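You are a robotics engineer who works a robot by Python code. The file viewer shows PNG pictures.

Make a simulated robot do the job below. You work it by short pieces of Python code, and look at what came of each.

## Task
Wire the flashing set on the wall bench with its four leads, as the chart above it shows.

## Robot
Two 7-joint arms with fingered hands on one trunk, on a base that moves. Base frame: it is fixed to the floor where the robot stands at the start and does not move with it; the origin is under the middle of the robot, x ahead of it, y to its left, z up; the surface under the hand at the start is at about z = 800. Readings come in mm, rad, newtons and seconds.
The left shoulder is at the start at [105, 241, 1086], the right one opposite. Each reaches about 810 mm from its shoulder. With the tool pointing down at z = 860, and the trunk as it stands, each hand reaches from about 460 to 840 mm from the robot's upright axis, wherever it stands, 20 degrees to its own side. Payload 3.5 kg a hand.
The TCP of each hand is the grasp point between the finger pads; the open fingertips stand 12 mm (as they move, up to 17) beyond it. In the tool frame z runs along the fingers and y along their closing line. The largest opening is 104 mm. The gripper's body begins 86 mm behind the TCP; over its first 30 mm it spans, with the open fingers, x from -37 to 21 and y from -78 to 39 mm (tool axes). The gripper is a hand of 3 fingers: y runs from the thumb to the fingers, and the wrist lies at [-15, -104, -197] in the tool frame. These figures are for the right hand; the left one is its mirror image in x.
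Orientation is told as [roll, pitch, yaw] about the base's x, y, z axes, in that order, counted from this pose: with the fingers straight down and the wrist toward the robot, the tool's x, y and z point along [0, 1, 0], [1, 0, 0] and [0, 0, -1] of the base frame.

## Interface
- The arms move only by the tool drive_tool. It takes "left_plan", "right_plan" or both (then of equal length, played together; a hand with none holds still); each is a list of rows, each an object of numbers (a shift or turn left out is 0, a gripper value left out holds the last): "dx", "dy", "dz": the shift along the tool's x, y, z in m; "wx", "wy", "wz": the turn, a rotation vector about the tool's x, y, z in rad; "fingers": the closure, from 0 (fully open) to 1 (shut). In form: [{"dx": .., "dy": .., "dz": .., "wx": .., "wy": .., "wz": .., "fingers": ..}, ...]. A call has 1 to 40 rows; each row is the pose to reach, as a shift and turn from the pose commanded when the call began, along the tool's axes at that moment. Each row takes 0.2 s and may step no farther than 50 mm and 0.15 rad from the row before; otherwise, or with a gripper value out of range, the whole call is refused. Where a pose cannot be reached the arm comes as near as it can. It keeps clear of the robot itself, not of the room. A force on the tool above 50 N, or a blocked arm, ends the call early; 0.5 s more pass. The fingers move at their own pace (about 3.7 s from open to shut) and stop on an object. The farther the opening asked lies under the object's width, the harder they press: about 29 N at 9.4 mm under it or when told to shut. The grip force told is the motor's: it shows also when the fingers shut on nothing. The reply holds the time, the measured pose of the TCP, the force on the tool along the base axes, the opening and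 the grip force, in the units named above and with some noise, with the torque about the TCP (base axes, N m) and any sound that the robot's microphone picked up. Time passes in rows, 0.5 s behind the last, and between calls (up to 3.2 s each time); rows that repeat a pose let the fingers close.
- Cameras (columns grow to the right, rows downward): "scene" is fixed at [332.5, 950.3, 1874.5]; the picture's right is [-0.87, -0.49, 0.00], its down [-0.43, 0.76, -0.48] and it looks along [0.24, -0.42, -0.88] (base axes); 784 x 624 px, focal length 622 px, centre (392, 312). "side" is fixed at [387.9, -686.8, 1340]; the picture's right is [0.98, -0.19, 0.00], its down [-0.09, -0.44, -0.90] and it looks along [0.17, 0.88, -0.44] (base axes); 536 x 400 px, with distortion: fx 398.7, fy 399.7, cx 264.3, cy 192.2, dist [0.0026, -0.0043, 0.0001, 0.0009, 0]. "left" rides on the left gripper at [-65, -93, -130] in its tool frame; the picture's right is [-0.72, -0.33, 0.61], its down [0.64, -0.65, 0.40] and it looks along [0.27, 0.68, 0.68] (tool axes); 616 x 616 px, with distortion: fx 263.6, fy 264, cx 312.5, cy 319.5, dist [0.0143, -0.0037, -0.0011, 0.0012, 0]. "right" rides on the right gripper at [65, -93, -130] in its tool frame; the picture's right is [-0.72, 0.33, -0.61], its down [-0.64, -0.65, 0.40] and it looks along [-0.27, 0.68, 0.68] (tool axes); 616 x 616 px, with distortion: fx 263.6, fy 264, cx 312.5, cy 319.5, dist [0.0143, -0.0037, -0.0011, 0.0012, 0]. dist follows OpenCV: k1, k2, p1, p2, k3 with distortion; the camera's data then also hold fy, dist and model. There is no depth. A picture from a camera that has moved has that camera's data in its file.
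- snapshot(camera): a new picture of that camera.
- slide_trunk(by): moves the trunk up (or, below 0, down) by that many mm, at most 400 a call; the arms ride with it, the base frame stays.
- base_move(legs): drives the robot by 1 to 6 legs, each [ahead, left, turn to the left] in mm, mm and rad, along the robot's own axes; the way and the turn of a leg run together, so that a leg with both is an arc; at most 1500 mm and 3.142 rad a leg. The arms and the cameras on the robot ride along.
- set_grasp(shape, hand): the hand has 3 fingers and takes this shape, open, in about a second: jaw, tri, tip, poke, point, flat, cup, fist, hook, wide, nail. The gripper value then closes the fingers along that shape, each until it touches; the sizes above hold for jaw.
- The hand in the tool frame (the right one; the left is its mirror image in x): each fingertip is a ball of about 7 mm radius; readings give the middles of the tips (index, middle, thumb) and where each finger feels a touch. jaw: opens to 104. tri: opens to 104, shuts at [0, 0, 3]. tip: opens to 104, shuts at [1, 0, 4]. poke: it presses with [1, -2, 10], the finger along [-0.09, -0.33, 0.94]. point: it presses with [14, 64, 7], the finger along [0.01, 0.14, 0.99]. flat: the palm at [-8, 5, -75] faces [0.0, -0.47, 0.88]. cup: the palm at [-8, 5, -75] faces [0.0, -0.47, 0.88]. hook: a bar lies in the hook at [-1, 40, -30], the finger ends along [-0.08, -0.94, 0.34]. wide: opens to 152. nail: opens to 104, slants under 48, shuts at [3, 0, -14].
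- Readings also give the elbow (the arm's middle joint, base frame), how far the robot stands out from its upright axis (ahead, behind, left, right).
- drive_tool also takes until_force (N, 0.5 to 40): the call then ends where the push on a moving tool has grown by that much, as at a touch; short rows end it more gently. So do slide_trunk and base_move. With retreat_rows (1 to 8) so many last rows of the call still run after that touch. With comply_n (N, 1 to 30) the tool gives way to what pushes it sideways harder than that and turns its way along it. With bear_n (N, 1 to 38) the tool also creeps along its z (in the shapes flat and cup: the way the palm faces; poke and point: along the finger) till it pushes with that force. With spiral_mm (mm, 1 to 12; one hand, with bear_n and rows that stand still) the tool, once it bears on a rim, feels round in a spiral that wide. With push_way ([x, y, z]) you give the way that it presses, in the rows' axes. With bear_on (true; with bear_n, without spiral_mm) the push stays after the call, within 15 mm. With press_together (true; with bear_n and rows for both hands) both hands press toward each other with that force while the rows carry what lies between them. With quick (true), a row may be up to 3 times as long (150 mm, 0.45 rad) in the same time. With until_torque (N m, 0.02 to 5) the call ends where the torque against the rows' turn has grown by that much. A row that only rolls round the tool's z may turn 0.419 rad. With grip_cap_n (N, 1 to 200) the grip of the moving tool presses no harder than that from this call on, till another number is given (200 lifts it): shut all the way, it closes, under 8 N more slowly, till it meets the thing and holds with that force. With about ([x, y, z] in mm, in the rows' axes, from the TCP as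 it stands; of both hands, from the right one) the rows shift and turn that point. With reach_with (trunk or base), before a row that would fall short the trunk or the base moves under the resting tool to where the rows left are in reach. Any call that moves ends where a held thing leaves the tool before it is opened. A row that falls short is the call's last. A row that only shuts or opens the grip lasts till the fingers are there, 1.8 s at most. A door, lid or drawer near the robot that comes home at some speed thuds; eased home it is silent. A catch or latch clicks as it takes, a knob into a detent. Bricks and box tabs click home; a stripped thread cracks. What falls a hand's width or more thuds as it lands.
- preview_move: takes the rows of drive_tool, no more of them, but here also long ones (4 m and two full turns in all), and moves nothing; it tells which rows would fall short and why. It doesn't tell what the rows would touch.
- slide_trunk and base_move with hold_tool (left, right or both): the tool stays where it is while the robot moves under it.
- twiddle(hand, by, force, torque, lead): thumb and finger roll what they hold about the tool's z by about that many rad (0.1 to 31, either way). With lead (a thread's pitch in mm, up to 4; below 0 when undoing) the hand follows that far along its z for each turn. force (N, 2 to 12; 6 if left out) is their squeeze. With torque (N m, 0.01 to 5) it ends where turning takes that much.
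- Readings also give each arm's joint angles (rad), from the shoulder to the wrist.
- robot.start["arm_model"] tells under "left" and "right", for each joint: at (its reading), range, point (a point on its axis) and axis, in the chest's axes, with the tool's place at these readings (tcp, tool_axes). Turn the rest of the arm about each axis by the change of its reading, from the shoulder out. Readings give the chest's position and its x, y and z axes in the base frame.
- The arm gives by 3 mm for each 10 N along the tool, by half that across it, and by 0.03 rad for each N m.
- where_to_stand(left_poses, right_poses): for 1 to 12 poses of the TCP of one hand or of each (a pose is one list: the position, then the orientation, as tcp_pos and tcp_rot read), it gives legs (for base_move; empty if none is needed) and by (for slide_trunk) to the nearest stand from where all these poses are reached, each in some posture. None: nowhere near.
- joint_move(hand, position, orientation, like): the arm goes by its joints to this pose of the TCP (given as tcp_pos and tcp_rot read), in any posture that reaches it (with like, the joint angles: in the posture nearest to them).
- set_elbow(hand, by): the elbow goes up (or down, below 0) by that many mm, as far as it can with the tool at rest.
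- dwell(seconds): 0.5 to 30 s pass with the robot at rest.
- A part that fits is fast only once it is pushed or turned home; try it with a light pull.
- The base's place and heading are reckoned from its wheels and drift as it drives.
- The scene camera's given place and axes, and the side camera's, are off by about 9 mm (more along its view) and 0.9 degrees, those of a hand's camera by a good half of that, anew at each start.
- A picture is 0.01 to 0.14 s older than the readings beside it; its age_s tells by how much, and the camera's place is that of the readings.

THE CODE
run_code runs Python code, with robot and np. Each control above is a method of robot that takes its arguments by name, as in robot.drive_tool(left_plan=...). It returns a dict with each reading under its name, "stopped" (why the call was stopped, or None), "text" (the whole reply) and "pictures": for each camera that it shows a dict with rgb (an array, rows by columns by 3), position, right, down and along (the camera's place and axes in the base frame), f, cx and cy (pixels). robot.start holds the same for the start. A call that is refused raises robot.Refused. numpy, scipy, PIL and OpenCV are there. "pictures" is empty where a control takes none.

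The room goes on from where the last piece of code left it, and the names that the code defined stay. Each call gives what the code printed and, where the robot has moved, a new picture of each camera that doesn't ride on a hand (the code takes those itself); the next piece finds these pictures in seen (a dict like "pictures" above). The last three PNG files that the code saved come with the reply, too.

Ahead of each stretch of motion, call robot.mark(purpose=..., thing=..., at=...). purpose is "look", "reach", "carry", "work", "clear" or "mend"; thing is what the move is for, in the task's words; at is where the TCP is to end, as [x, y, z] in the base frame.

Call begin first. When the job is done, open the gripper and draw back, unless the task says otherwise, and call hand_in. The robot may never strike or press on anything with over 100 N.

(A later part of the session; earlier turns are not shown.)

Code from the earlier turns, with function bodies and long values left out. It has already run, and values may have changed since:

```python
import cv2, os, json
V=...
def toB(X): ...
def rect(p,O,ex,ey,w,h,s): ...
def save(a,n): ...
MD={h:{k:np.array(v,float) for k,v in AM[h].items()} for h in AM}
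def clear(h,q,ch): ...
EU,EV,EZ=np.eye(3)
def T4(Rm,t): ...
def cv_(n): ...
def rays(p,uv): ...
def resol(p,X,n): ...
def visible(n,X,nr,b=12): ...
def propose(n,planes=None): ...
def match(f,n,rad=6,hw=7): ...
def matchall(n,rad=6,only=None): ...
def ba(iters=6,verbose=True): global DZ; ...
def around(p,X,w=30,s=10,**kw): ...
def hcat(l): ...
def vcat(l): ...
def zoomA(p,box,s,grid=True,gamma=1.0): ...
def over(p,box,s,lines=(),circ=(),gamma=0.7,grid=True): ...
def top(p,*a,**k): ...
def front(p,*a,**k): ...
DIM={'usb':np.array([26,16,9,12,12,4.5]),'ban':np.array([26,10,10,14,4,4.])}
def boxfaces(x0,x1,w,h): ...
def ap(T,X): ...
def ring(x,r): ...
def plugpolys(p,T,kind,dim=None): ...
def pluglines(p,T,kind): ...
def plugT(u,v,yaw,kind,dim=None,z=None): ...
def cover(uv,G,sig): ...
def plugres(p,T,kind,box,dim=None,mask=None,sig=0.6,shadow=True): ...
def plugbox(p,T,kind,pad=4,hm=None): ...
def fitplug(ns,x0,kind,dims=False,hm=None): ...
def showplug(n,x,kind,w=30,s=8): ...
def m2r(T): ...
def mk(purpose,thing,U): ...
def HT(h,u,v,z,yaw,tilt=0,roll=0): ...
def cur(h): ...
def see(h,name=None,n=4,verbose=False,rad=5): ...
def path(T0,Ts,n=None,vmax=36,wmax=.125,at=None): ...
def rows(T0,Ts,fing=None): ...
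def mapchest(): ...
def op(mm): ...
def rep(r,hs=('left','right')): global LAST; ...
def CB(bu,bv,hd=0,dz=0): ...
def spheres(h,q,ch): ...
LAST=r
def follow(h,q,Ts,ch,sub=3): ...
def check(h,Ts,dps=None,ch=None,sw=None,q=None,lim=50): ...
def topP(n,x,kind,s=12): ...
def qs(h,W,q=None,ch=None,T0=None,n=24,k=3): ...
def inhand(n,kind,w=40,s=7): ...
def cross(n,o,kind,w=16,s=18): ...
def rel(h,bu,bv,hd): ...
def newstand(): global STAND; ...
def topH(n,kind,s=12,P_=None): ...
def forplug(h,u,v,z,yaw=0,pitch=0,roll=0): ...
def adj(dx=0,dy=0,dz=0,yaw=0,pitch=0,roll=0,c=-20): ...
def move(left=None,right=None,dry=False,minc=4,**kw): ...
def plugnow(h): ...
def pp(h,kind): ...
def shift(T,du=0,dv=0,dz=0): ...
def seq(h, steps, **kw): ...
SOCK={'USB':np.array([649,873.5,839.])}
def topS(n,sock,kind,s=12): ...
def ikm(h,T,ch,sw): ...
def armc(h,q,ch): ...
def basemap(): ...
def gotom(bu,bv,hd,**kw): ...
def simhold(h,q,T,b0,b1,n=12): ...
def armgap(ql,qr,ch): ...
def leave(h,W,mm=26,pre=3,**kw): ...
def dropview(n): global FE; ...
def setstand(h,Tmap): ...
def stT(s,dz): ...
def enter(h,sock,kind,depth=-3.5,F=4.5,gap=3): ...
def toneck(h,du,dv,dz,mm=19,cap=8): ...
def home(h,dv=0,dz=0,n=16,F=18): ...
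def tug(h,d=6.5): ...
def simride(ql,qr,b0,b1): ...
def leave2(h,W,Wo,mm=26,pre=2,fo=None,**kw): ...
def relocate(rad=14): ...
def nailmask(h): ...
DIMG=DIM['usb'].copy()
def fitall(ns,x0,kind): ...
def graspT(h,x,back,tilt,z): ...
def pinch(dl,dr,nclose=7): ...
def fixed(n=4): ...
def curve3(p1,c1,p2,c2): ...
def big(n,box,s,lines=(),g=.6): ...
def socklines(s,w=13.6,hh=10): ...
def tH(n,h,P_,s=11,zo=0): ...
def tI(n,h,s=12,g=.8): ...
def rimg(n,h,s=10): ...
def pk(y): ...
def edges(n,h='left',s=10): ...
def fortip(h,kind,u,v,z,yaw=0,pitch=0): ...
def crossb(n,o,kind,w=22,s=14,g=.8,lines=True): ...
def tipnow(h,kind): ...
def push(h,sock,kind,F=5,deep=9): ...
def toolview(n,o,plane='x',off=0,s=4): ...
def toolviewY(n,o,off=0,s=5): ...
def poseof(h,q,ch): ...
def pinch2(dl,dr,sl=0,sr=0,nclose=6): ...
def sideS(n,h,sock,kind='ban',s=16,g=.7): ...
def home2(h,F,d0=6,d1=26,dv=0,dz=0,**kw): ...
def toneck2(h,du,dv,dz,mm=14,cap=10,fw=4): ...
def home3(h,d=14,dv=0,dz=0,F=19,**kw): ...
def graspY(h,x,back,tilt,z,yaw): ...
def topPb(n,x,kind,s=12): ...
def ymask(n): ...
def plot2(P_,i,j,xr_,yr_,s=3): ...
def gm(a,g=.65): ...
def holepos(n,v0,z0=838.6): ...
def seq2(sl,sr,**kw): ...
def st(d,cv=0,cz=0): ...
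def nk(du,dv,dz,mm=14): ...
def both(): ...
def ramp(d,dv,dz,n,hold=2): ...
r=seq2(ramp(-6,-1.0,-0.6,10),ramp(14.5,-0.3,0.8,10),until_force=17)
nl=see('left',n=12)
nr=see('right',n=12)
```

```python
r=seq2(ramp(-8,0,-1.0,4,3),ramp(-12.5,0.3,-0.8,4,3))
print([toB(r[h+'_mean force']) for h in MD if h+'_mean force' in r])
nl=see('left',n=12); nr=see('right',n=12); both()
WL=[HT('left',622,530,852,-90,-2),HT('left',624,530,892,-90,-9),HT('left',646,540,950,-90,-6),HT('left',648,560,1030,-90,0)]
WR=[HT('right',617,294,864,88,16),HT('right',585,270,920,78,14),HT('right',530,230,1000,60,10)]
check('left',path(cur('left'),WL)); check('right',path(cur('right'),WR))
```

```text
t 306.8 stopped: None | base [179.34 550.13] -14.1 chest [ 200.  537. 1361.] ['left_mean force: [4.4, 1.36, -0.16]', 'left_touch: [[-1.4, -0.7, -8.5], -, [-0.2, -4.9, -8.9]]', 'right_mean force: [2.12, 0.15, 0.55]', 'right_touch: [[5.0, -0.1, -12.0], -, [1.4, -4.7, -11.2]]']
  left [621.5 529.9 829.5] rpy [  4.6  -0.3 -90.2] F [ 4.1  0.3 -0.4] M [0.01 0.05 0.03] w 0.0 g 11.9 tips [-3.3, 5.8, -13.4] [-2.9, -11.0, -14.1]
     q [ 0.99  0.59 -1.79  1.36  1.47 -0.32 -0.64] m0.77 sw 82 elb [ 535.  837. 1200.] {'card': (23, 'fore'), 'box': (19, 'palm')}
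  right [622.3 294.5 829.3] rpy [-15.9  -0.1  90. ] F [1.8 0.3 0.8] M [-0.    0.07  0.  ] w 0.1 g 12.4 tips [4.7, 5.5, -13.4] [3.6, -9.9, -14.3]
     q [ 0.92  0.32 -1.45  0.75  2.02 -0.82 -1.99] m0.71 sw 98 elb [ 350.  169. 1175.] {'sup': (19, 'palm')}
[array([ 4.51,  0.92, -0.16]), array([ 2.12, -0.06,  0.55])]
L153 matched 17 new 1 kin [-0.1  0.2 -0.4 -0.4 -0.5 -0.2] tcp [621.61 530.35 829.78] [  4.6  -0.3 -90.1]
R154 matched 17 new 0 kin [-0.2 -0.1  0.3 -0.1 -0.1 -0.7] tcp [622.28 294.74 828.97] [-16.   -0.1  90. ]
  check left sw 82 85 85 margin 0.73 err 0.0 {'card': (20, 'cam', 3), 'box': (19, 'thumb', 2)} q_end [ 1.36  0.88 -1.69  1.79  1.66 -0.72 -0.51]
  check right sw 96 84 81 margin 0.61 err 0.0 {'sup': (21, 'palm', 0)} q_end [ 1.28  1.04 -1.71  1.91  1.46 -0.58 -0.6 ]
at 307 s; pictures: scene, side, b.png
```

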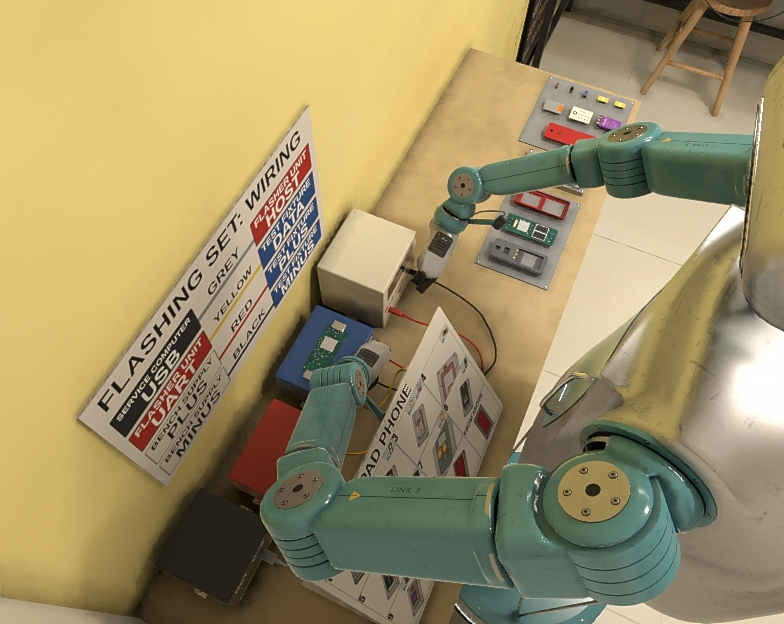

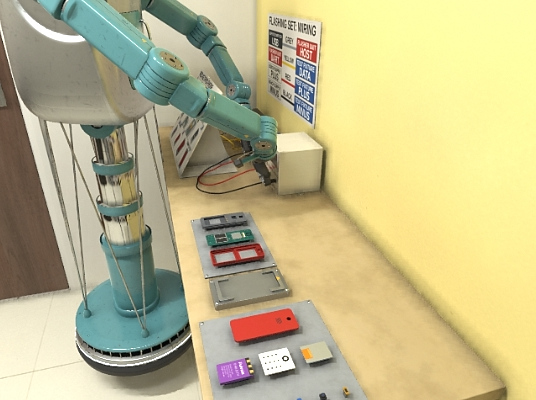

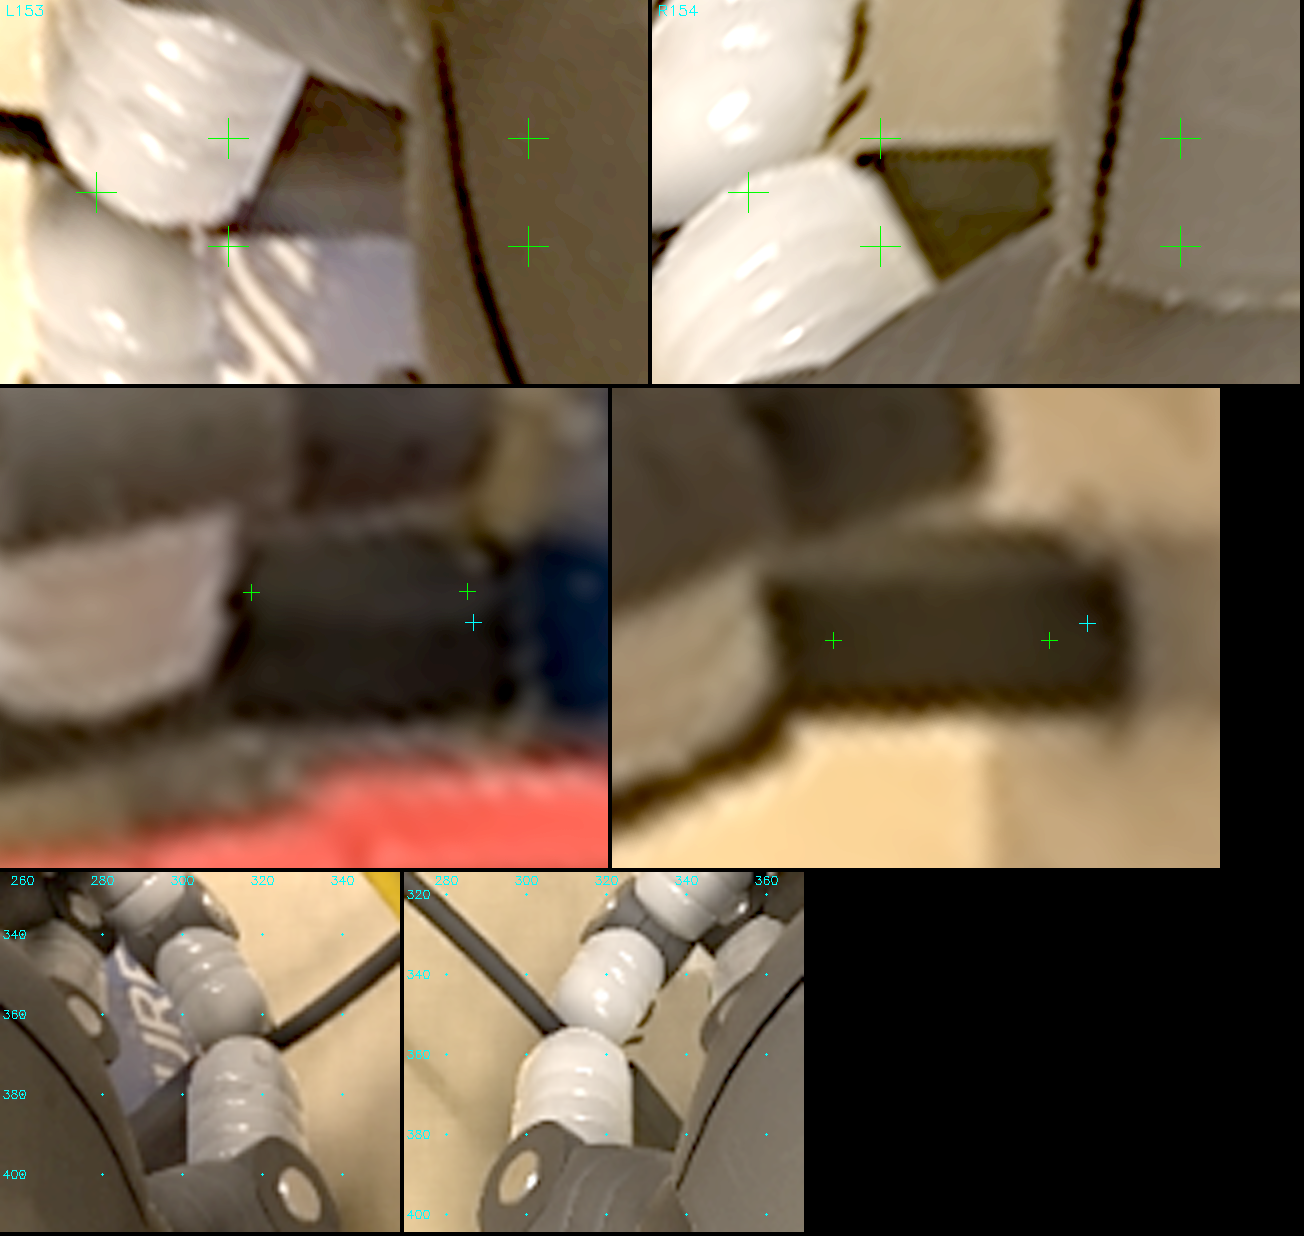

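```python
WL=[HT('left',622,530,852,-90,-2),HT('left',624,530,892,-90,-9),HT('left',645,515,955,-90,-6),HT('left',632,420,1030,-84,0),HT('left',560,335,1070,-75,0)]
WR=[HT('right',617,294,864,88,16),HT('right',585,260,920,80,14),HT('right',520,150,990,66,8),HT('right',490,80,1020,60,4)]
ch=mapchest(); n_=max(len(path(cur('left'),WL)),len(path(cur('right'),WR)))+1
PL=[cur('left')]*3+path(cur('left'),WL,n_); PR=[cur('right')]*3+path(cur('right'),WR,n_)
check('left',PL); check('right',PR)
gaps=[armgap(a[0],b[0],ch)[0] for a,b in zip(follow('left',LAST['left_joint angles'],PL,ch),follow('right',LAST['right_joint angles'],PR,ch))]; print(gaps)
mc=min(v[0] for h,P_ in(('left',PL),('right',PR)) for q,e in follow(h,LAST[h+'_joint angles'],P_,ch) for v in clear(h,q,ch).values()); print(mc)
assert min(gaps)>50 and mc>12
fg=lambda P_:[op(14) if T[2,3]<900 else op(50) for T in P_]
mk('clear','black lead plugs in both MINUS sockets',WL[-1][:3,3])
r=robot.drive_tool(left_plan=rows(cur('left'),PL,fg(PL)),right_plan=rows(cur('right'),PR,fg(PR))); rep(r)
nl=see('left',n=16); nr=see('right',n=16)
save(hcat([V[nl]['p']['rgb'],V[nr]['p']['rgb']]),'/tmp/a.png')
```

```text
check left sw 81 86 89 margin 0.63 err 0.0 {'card': (21, 'cam', 8), 'box': (19, 'thumb', 6)} q_end [ 1.46  0.23 -1.71  1.72  1.02 -0.88  0.66]
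  check right sw 97 85 80 margin 0.72 err 0.0 {'sup': (20, 'palm', 0)} q_end [ 1.2   1.25 -1.52  1.58  2.08 -0.9  -1.34]
[132, 132, 132, 131, 131, 132, 133, 141, 153, 166, 178, 186, 188, 187, 188, 188, 185, 181, 177, 174, 172]
19
t 313.2 stopped: None | base [179.34 550.13] -14.1 chest [ 199.  537. 1360.] []
  left [ 554.7  335.1 1067.2] rpy [ -0.1   0.1 -75.2] F [-0.1 -0.1  0.4] M [0.02 0.02 0.01] w 49.4 g 0.1 tips [-1.2, 31.7, -12.8] [-0.6, -32.7, -13.6]
     q [ 1.46  0.22 -1.72  1.72  1.02 -0.87  0.67] m0.62 sw 89 elb [ 583.  713. 1312.] {}
  right [ 488.2   79.9 1021.1] rpy [-4.1  0.2 60. ] F [ 0.4  0.2 -0.3] M [ 0.03 -0.01 -0.01] w 49.9 g 0.2 tips [0.8, 31.6, -12.1] [0.3, -33.0, -12.8]
     q [ 1.18  1.26 -1.49  1.59  2.06 -0.91 -1.33] m0.80 sw 81 elb [ 174.    3. 1311.] {}
L155 matched 14 new 0 kin [-0.4 -0.4  0.2  1.  -0.1  0.6] tcp [ 554.9   334.48 1067.49] [ -0.1   0.1 -75.3]
R156 matched 141 new 4 kin [ 0.4  0.6 -0.6  1.5 -0.4 -0.9] tcp [ 488.39   78.97 1021.6 ] [-4.1  0.2 60.1]
at 313 s; pictures: scene, side, a.png
```

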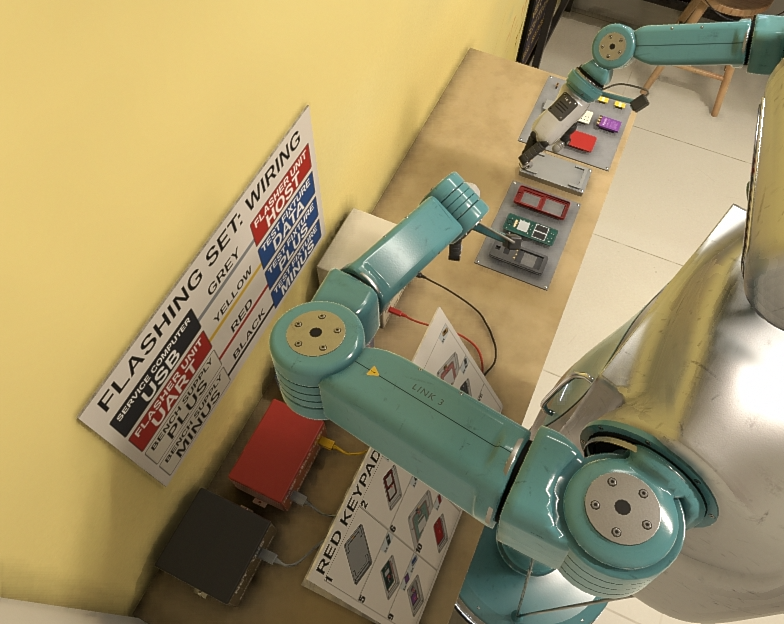

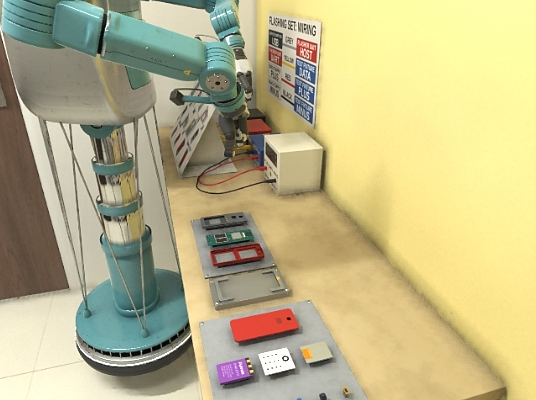

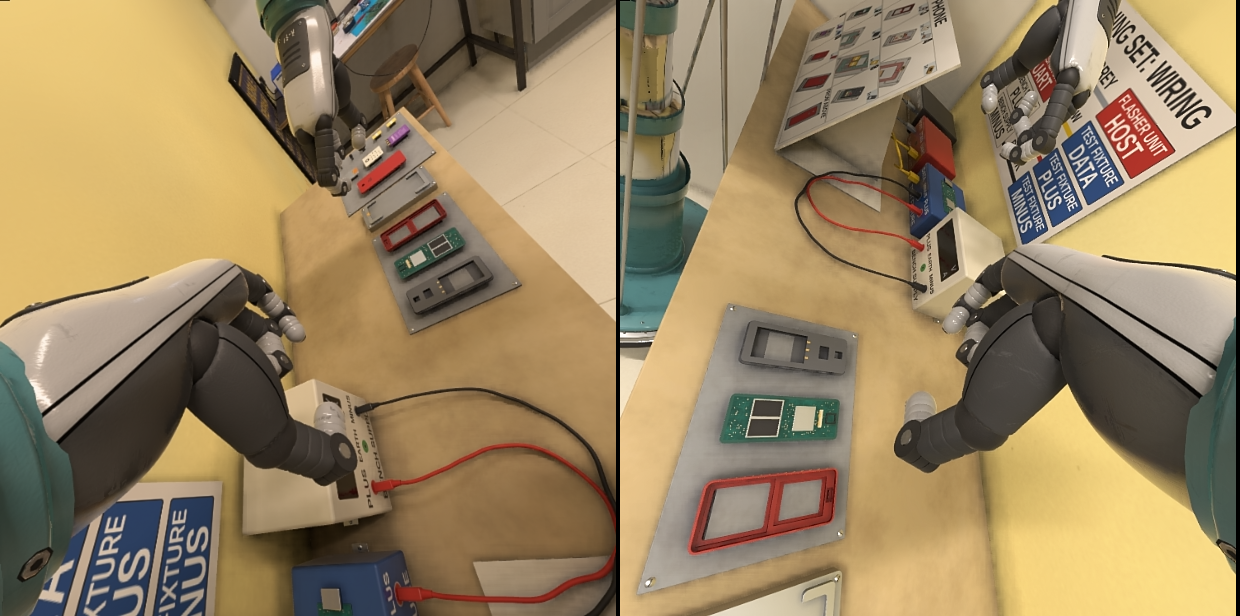

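```python
pS,pD=fixed(16); dv=np.array([0,.9,0])
def chk(p,k,kind,w,s,off):
    X=SOCK[k]+off; a=around(p,X-[12,0,0],w,s,lines=list(pluglines(p,T4(np.eye(3),X),kind)),grid=False).copy(); cv2.putText(a,k,(5,18),0,.6,(0,255,255),2); return a
pl_,pr_=cv_(nl),cv_(nr)
row1=[chk(pl_,'SMINUS','ban',20,8,0),chk(pl_,'SPLUS','ban',20,8,dv),chk(pl_,'FPLUS','ban',20,8,dv),chk(pr_,'FMINUS','ban',10,16,0)]
row2=[chk(pr_,'DATA','usb',10,16,dv),chk(pS,'UART','usb',16,10,dv)]
y_=DIM['usb'].copy(); DIM['usb']=np.array(DIMG); row2+=[chk(pS,'HOST','usb',16,10,dv),chk(pS,'USB','usb',16,10,dv)]; DIM['usb']=y_
save(vcat([hcat(row1),hcat(row2)]),'/tmp/a.png')
chart=rect(cv_('S'),[790,810,1280],-EV,-EZ,480,330,2)
save(vcat([hcat([V['D']['p']['rgb'],pD['rgb']]),chart]),'/tmp/b.png')
```

```text
at 313 s; pictures: a.png, b.png
```

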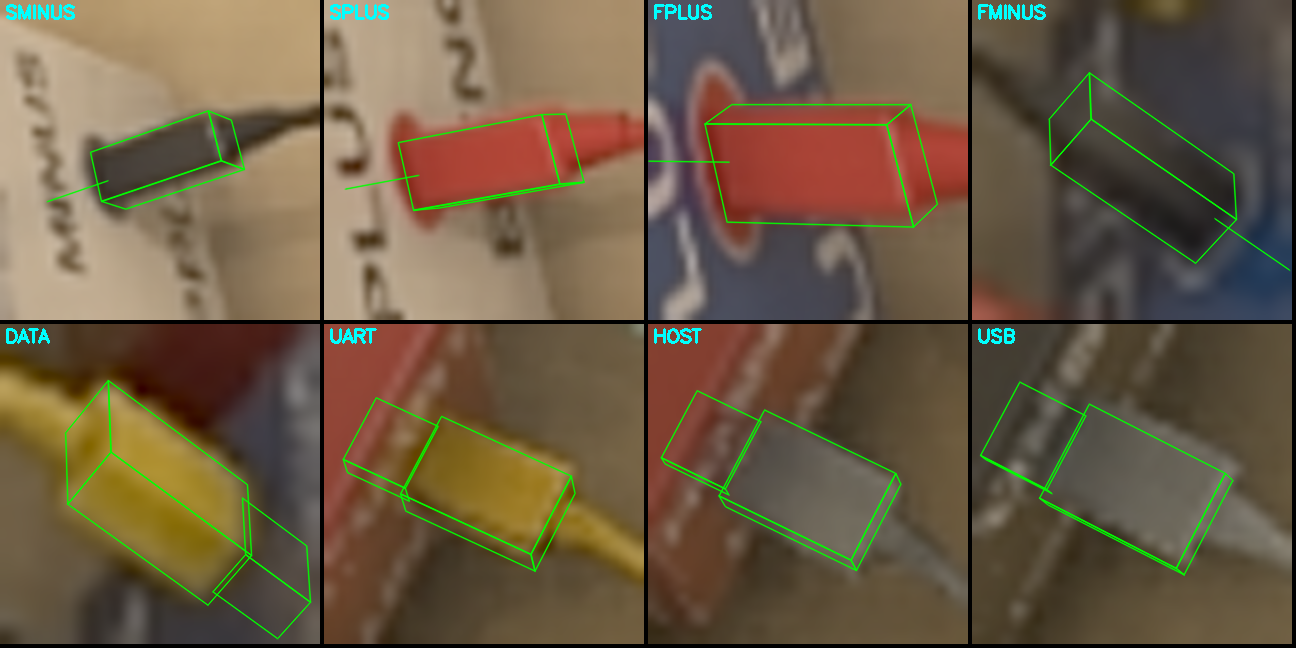

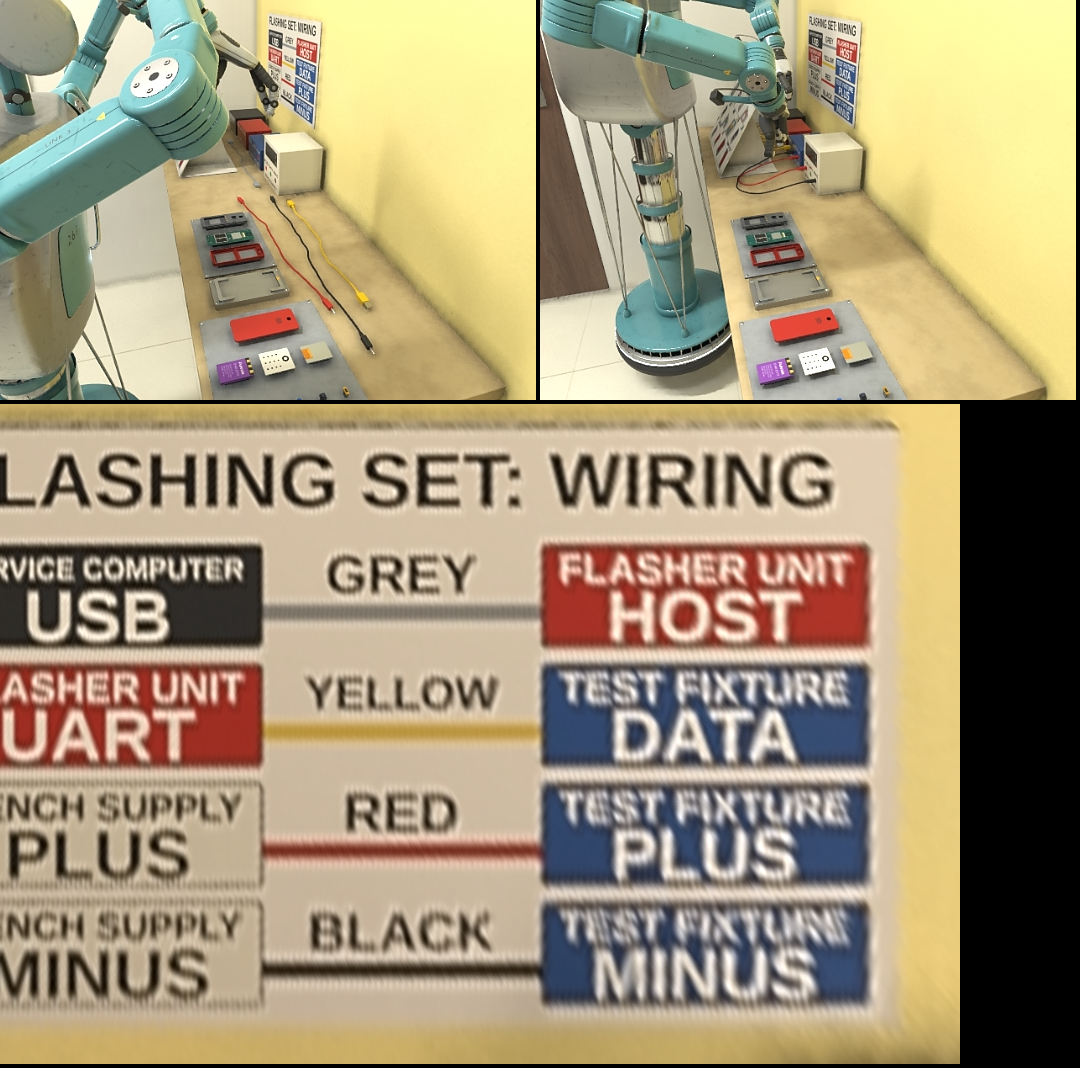

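Request:
hand_in()

```text
Handed in.
```

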